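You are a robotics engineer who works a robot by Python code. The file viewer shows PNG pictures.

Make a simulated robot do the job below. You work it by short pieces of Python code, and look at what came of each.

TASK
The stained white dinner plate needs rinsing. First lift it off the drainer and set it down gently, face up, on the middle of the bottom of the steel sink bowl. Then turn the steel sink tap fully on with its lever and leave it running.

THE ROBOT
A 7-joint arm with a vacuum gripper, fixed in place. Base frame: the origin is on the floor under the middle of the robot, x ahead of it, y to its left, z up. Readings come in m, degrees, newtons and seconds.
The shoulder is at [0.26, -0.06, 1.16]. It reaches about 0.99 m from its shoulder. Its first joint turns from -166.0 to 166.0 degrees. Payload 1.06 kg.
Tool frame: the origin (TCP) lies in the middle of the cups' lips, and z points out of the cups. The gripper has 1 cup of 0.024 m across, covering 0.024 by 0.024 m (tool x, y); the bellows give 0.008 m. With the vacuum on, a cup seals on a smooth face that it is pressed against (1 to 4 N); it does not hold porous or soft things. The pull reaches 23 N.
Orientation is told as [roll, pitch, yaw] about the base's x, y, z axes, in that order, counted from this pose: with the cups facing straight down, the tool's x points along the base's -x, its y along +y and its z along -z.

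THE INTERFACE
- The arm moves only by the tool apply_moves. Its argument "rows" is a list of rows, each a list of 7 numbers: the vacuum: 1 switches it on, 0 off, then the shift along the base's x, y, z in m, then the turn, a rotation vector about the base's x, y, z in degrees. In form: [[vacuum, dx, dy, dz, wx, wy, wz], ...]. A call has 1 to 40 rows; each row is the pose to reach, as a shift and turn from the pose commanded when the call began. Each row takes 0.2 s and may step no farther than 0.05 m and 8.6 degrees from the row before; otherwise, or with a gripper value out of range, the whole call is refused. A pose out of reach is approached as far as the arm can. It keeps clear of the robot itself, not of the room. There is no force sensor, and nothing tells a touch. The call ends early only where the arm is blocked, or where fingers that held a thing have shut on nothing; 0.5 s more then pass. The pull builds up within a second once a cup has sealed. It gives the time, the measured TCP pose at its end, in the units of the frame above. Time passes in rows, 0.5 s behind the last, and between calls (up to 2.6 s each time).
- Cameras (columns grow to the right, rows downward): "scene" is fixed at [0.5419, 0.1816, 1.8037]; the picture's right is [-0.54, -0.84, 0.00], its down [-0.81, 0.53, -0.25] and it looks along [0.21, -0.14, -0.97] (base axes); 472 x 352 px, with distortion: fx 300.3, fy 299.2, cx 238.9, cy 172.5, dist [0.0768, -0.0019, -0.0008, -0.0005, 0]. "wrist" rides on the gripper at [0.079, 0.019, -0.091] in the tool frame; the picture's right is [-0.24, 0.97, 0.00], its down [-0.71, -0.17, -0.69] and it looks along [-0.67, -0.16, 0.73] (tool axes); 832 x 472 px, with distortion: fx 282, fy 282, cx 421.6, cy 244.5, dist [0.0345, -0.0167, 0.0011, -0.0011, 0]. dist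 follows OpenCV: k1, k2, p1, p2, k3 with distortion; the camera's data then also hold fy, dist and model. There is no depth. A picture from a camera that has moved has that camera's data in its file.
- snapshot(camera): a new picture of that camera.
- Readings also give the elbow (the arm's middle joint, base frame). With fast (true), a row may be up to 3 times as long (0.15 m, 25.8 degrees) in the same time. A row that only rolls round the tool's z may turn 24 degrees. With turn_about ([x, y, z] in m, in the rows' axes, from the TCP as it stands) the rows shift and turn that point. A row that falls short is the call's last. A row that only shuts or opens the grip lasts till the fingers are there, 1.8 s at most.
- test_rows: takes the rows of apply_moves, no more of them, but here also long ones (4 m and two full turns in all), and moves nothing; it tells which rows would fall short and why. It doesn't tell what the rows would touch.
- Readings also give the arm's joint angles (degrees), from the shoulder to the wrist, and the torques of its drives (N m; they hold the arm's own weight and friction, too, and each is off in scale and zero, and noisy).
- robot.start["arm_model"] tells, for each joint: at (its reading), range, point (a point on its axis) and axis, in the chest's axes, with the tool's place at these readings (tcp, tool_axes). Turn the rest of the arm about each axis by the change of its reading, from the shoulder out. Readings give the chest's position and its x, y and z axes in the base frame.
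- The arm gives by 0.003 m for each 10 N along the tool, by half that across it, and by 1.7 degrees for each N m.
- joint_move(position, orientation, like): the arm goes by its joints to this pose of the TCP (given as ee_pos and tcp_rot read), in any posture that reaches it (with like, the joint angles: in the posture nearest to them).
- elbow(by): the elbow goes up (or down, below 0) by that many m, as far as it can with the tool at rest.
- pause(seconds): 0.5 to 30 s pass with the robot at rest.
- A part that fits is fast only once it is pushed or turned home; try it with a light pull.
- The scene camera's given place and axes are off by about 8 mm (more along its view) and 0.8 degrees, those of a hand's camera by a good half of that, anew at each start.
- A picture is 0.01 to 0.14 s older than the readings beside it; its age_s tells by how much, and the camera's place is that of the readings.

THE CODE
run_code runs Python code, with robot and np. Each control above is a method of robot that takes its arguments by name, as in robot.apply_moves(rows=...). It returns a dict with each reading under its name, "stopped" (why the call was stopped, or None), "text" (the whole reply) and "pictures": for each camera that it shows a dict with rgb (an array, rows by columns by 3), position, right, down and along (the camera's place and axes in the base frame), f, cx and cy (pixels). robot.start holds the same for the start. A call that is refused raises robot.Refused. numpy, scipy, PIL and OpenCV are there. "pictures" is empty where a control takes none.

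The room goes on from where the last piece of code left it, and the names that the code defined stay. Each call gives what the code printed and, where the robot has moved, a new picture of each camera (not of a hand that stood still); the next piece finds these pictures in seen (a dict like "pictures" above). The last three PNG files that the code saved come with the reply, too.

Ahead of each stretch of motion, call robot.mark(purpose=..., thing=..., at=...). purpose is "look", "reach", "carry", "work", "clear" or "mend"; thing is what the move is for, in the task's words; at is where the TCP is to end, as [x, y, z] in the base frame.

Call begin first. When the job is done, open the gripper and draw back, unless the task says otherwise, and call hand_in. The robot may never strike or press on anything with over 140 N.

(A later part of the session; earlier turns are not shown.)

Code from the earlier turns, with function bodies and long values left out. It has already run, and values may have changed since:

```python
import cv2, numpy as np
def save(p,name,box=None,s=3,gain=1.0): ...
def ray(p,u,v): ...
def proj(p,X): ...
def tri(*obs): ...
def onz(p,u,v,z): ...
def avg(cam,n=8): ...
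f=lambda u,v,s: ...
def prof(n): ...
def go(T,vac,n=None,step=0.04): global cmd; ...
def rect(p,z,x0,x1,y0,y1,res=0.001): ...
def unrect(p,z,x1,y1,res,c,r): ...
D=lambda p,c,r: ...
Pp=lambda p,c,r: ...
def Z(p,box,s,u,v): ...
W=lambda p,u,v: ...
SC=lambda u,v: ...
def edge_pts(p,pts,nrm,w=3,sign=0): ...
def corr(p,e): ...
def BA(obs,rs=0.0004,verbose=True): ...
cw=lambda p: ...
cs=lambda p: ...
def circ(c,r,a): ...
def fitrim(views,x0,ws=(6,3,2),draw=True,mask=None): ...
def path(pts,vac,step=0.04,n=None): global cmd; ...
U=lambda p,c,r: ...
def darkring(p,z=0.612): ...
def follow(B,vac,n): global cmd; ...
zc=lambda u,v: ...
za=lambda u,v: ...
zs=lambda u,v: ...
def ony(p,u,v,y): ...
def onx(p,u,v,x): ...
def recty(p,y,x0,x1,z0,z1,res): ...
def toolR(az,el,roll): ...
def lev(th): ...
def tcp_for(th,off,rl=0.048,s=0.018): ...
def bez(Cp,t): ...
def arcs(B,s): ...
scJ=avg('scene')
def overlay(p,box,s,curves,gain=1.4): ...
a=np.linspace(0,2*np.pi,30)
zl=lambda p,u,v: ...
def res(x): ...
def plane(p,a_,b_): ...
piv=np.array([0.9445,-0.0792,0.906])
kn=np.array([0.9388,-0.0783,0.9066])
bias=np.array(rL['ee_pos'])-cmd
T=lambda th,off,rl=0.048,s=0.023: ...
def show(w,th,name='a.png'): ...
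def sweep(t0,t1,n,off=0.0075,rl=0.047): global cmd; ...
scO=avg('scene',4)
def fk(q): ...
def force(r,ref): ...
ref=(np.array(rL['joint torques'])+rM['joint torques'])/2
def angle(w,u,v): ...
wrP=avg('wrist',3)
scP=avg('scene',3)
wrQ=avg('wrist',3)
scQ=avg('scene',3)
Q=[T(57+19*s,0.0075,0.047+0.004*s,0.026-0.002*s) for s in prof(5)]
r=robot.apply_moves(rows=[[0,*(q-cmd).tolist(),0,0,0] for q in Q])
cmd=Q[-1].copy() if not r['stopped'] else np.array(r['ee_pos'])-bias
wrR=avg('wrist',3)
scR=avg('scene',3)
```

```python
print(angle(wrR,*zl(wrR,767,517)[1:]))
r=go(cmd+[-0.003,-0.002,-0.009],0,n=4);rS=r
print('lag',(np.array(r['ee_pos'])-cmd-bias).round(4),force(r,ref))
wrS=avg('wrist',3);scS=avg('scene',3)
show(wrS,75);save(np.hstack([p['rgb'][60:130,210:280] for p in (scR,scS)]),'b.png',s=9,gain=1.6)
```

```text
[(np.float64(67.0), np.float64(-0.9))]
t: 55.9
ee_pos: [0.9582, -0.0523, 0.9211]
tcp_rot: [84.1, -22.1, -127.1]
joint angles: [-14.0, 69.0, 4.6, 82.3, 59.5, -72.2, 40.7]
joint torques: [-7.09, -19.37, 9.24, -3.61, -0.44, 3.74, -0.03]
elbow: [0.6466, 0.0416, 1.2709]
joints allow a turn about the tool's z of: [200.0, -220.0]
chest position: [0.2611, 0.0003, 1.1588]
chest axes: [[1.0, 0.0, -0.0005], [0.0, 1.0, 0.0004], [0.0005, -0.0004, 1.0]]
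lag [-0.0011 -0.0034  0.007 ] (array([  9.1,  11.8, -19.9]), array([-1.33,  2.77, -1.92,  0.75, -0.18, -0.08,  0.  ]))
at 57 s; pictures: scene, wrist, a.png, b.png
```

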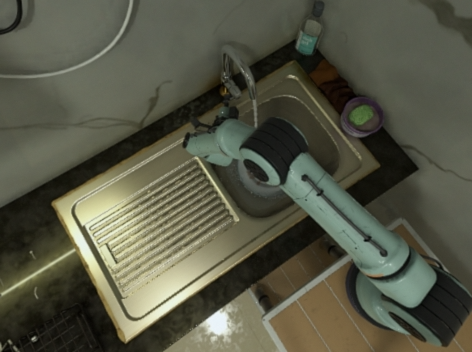

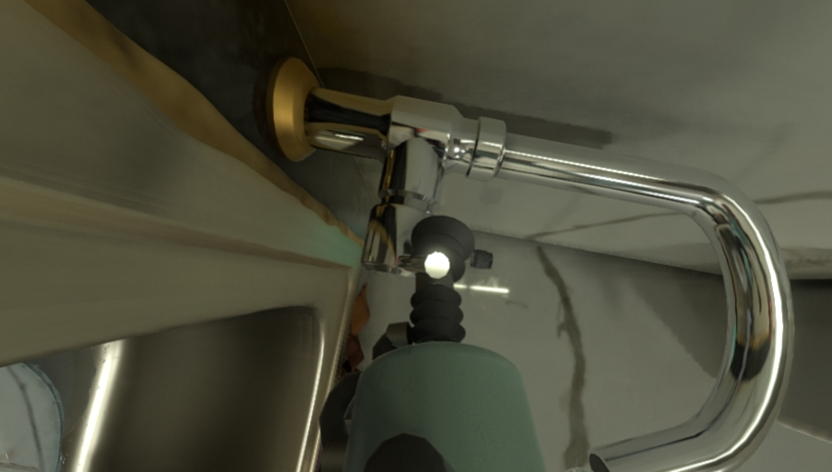

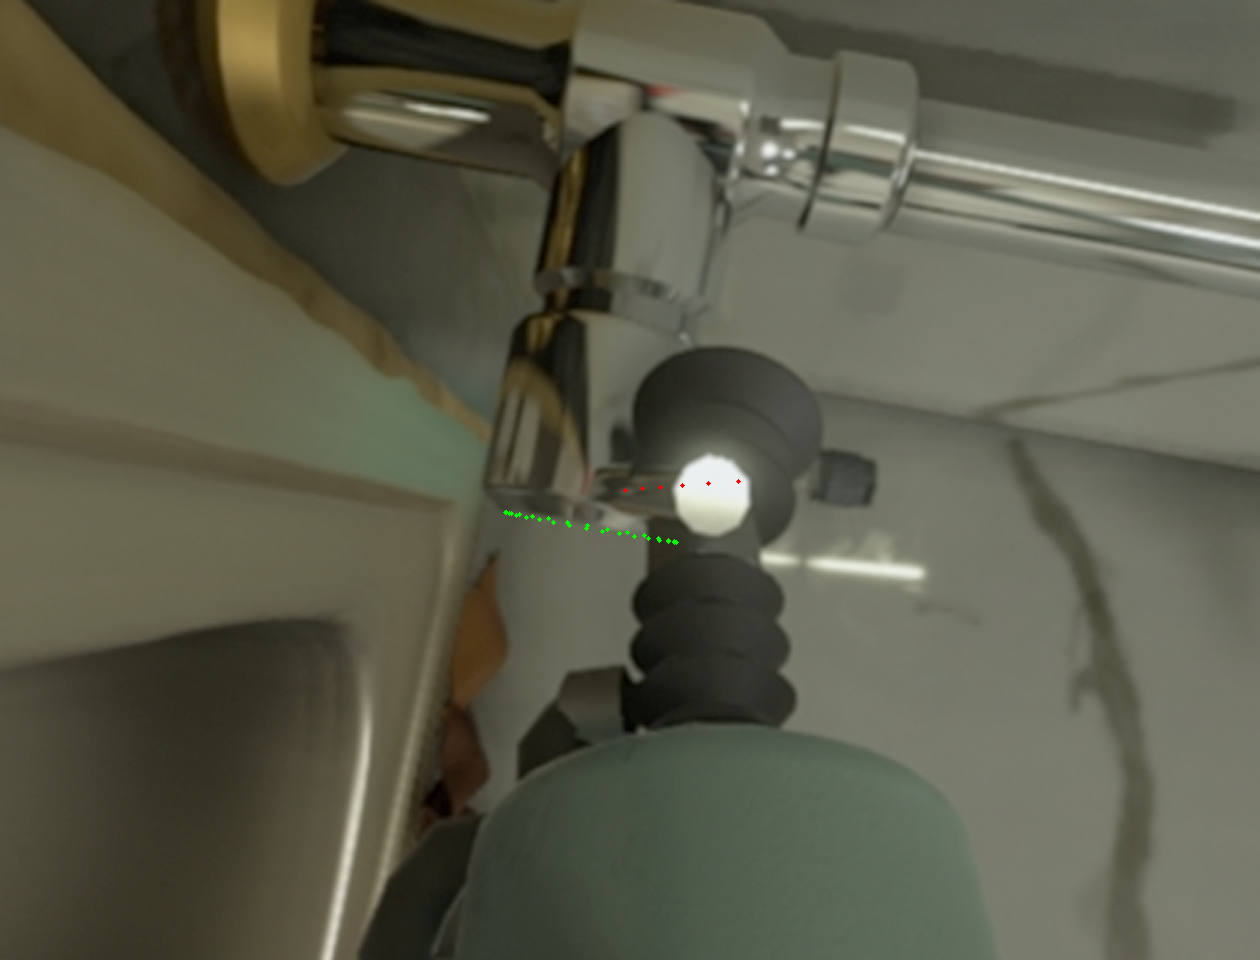

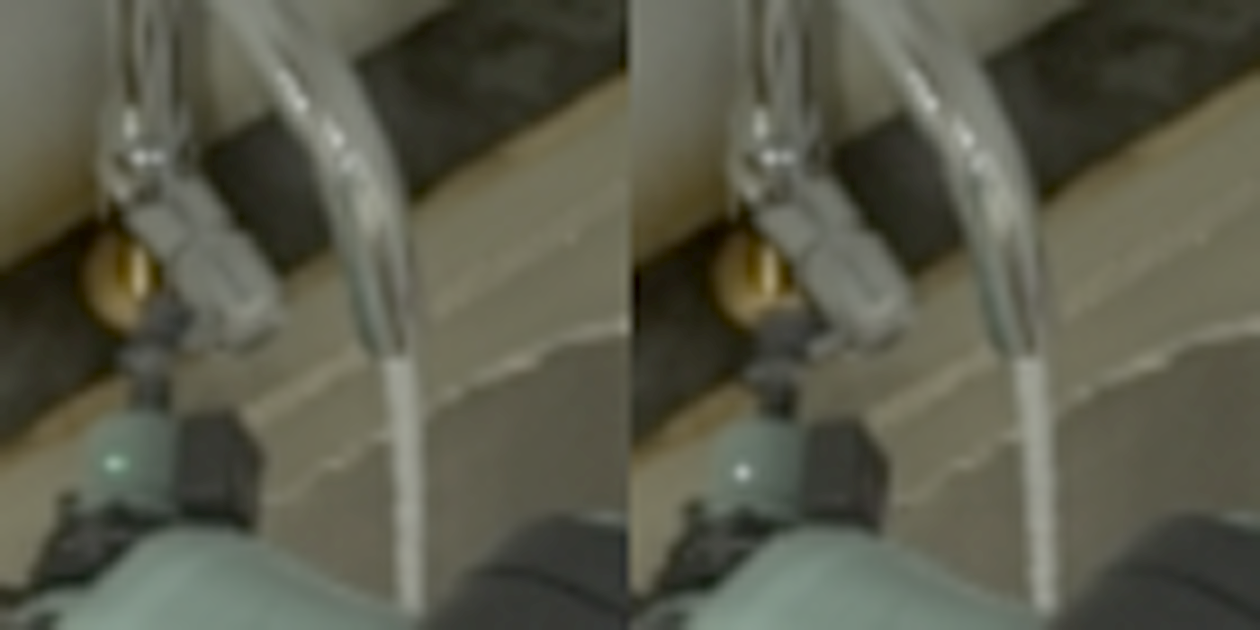

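```python
print(angle(wrS,*zl(wrS,712,495)[1:]))
r=go(cmd+[0,-0.001,-0.003],0,n=2);rT=r
print('lag',(np.array(r['ee_pos'])-cmd-bias).round(4),force(r,ref))
wrT=avg('wrist',3);scT=avg('scene',3)
show(wrT,77);save(np.hstack([p['rgb'][190:310,350:490] for p in (wrS,wrT)]),'b.png',s=6,gain=1.4)
```

```text
[(np.float64(77.0), np.float64(-2.6))]
t: 61.0
ee_pos: [0.9573, -0.0525, 0.9193]
tcp_rot: [83.4, -21.7, -127.2]
joint angles: [-13.7, 68.9, 4.9, 82.0, 59.9, -71.8, 40.5]
joint torques: [-6.16, -13.92, 9.59, -1.33, 0.44, 4.75, -0.02]
elbow: [0.6503, 0.0399, 1.2722]
joints allow a turn about the tool's z of: [200.0, -220.0]
chest position: [0.2611, -0.0002, 1.159]
chest axes: [[1.0, 0.0001, -0.0004], [-0.0001, 1.0, 0.0002], [0.0004, -0.0002, 1.0]]
lag [-0.002  -0.0026  0.0082] (array([  8.5,  10.4, -27.2]), array([-1.33,  2.47, -1.93,  0.76, -0.17, -0.07, -0.  ]))
at 63 s; pictures: scene, wrist, a.png, b.png
```

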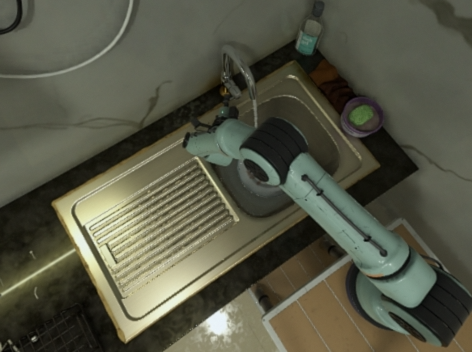

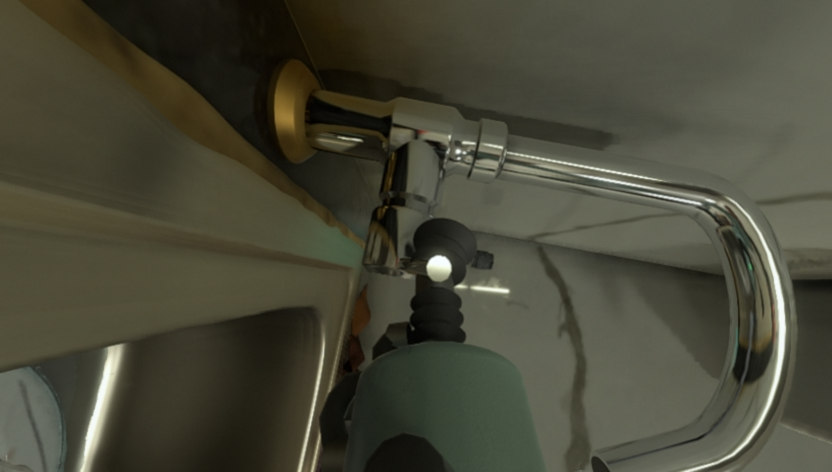

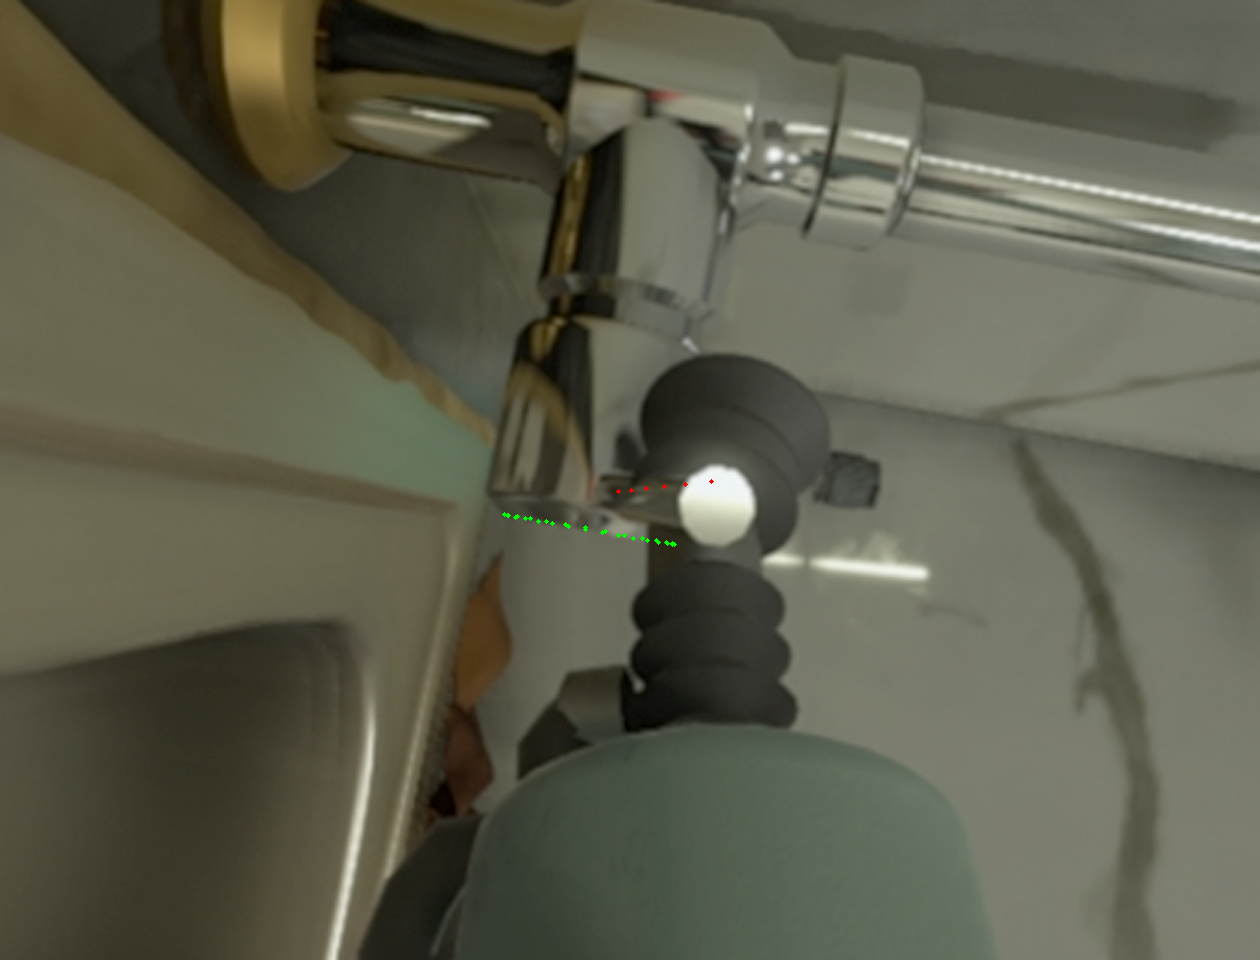

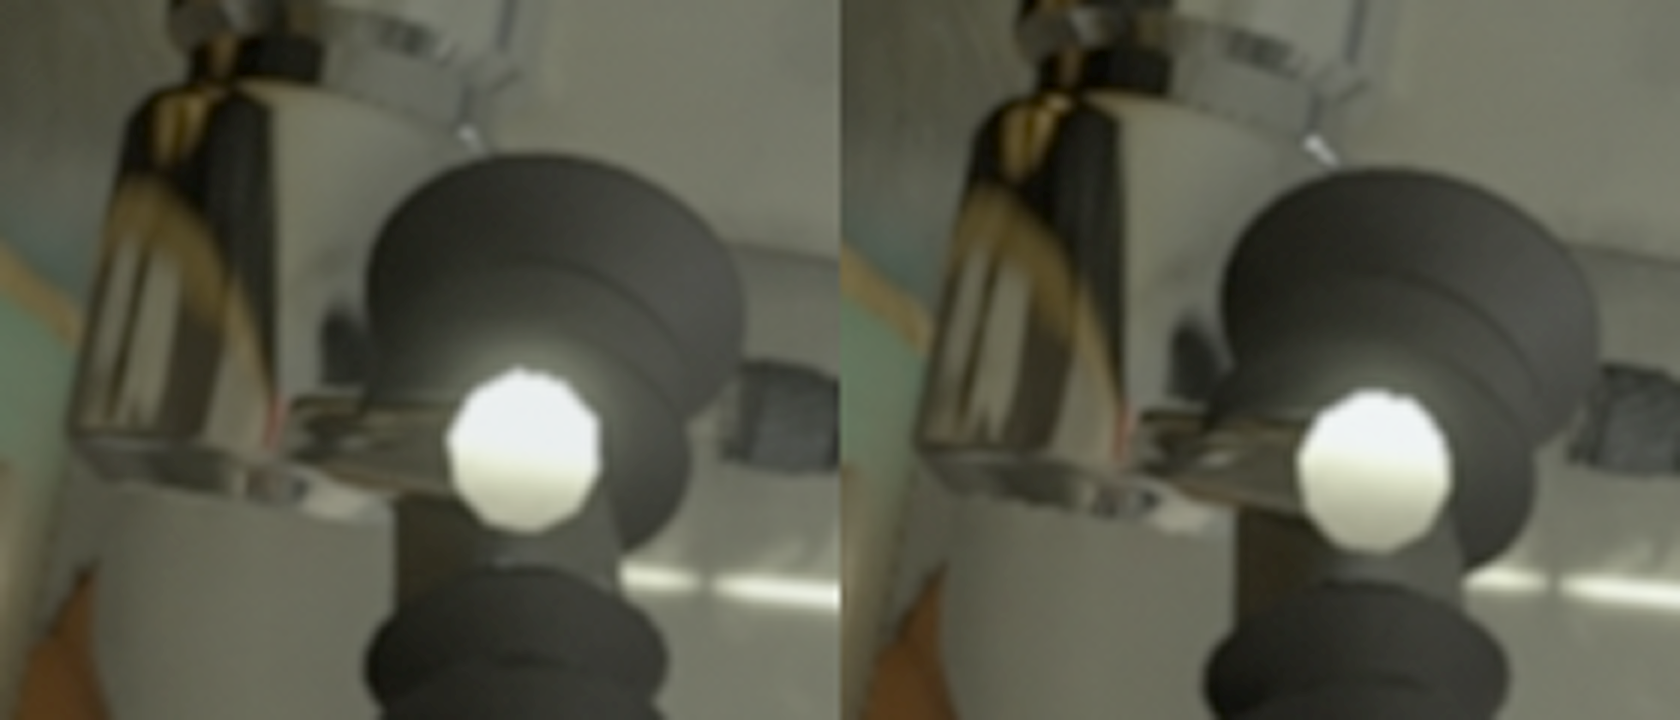

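```python
p1=np.array([-0.004,-0.001,0.009]);p2=p1+0.022*np.array([-0.07,-0.24,0.97]);p3=np.array([-0.115,0.11,0.085])
robot.mark(purpose='clear',thing='lever of the steel sink tap',at=(cmd+bias+p3).round(3).tolist())
Q=[p1*0.35,p1,p1+(p2-p1)*0.42,p2]+list(arcs(bez([p2,p2+[-0.003,-0.003,0.02],p3],np.linspace(0,1,100)),np.array([.1,.24,.42,.61,.78,.91,.98,1])))
rows=[[0,*q.tolist(),0,0,0] for q in Q]
print(robot.test_rows(rows=rows)['text'])
r=robot.apply_moves(rows=rows);print(r['text']);cmd=cmd+p3;rU=r
wrU=avg('wrist',3);scU=avg('scene',3)
save(overlay(cw(wrU),(100,50,600,400),3,[(kn+0.0138*np.stack([0*a,np.cos(a),np.sin(a)],1),(0,255,0)),(piv+np.linspace(.02,.0615,6)[:,None]*lev(76),(255,0,0))]),'a.png',s=1)
save(scU,'b.png',box=(170,30,400,240),s=5,gain=1.4)
```

```text
every row is in reach
t: 66.1
ee_pos: [0.8434, 0.0612, 0.9969]
tcp_rot: [83.5, -21.9, -127.5]
joint angles: [-24.3, 55.8, 10.0, 99.3, 71.0, -83.2, 41.3]
joint torques: [-0.27, -24.88, 1.17, -3.96, -0.17, -0.73, -0.02]
elbow: [0.5913, 0.0955, 1.3615]
joints allow a turn about the tool's z of: [150.0, -210.0]
chest position: [0.2611, 0.0006, 1.1598]
chest axes: [[1.0, 0.0001, -0.0012], [-0.0001, 1.0, -0.0003], [0.0012, 0.0003, 1.0]]
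at 68 s; pictures: scene, wrist, a.png, b.png
```

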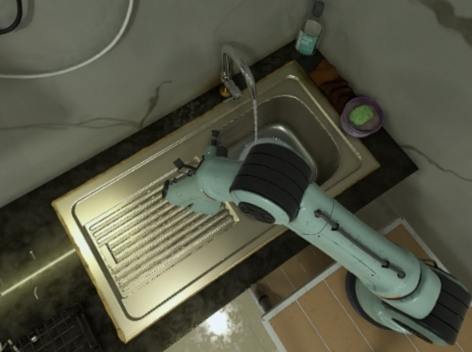

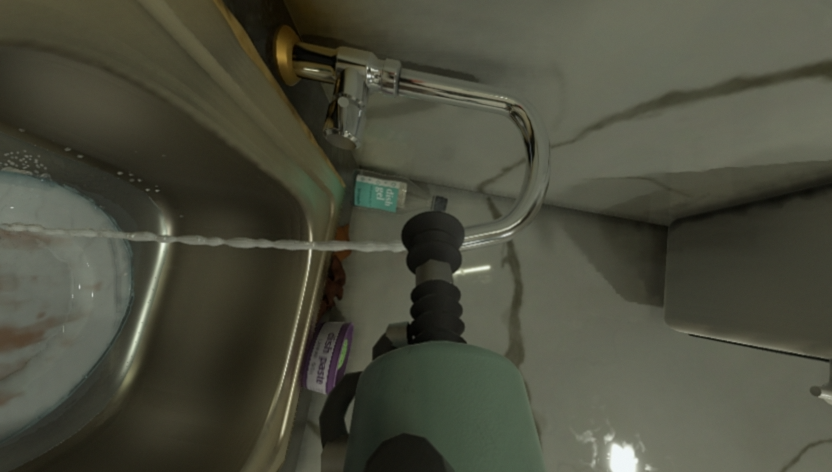

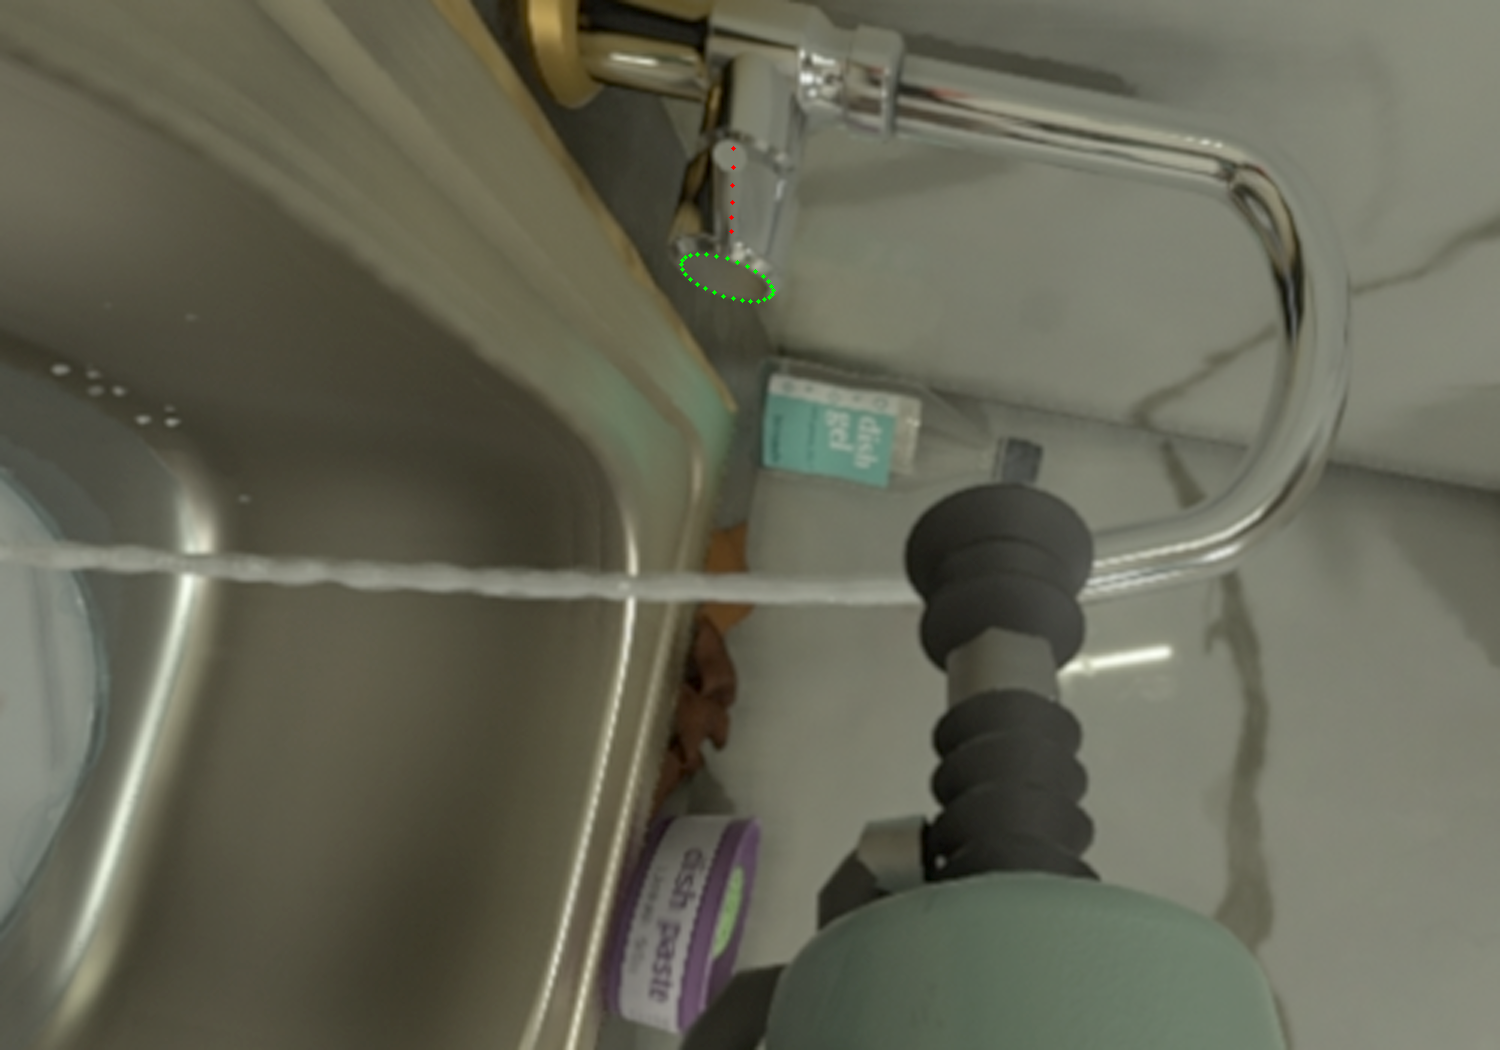

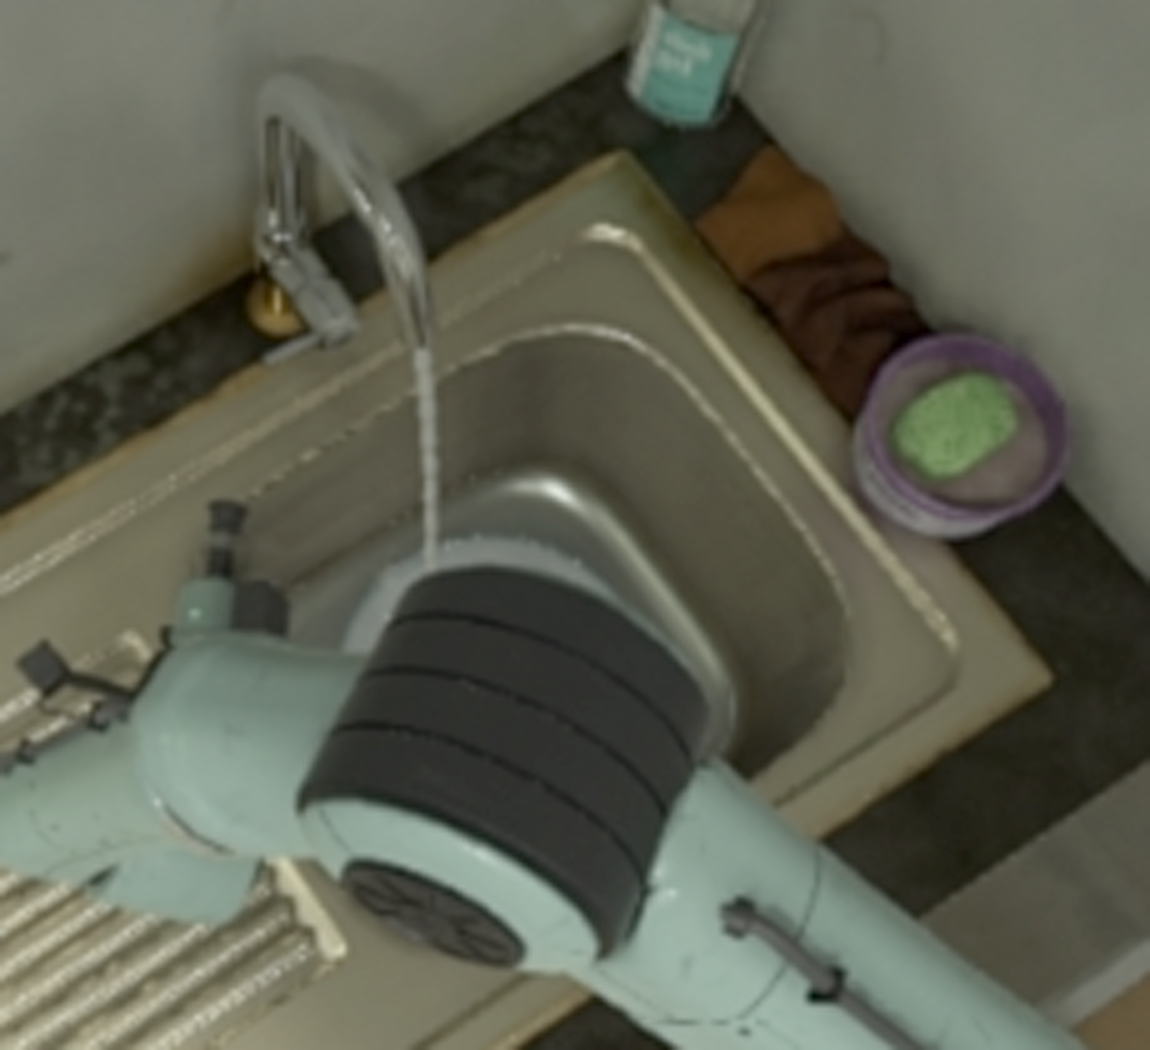

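```python
C=circ([0.7355,-0.092,0.646],0.1253,np.linspace(0,2*np.pi,60))
save(overlay(cw(wrU),(0,120,300,472),3,[(C,(255,0,0))]),'a.png',s=1)
save(np.hstack([overlay(cs(p),(190,85,350,225),4,[(C,(255,0,0))]) for p in (scJ,scU)]),'b.png',s=1)
```

```text
at 68 s; pictures: a.png, b.png
```

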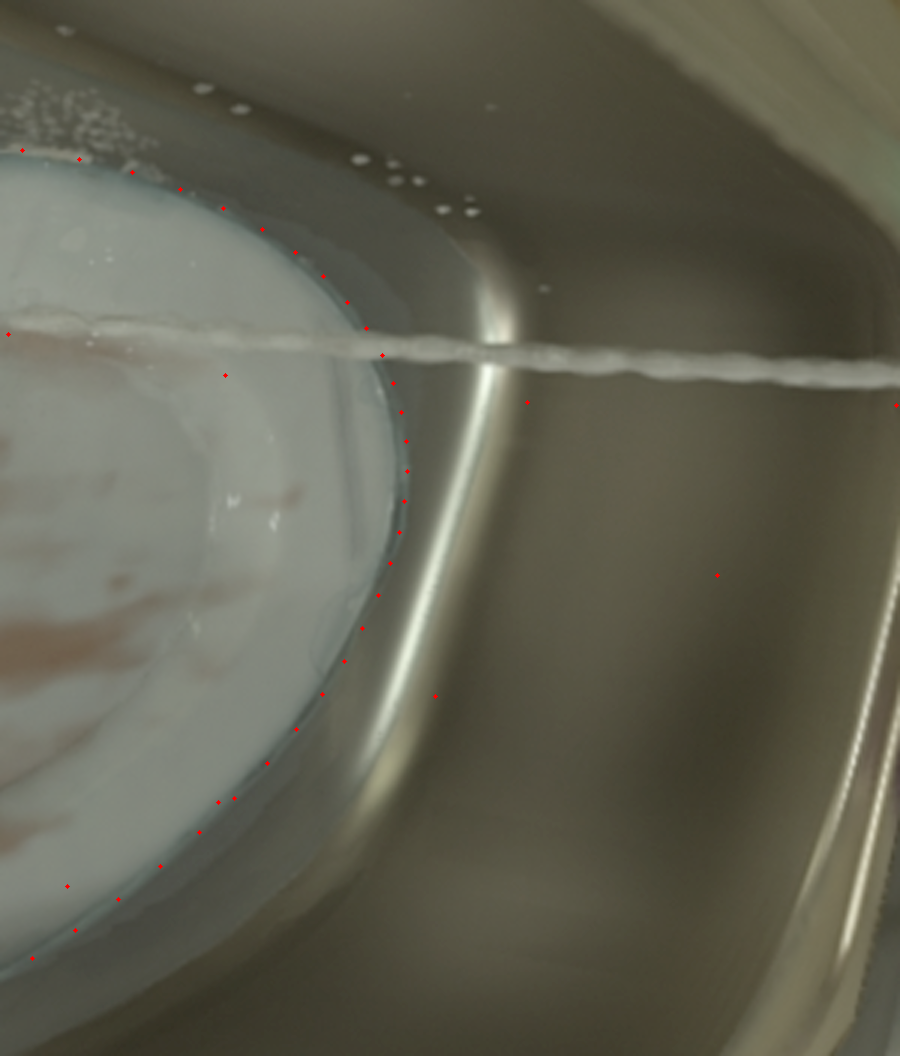

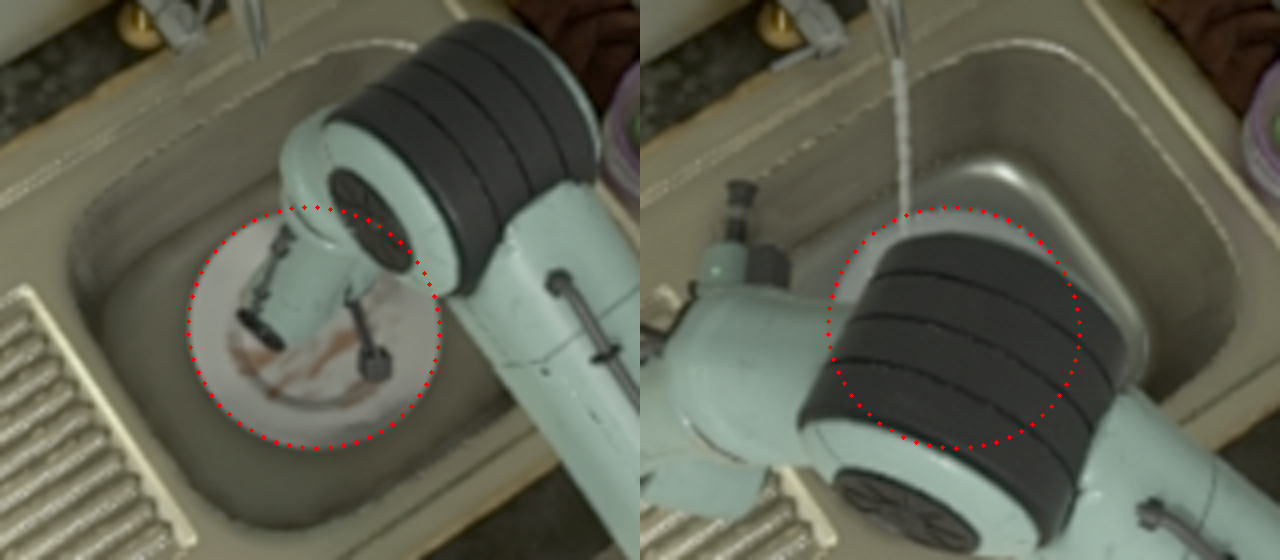

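Request:
hand_in()

```text
Handed in.
```

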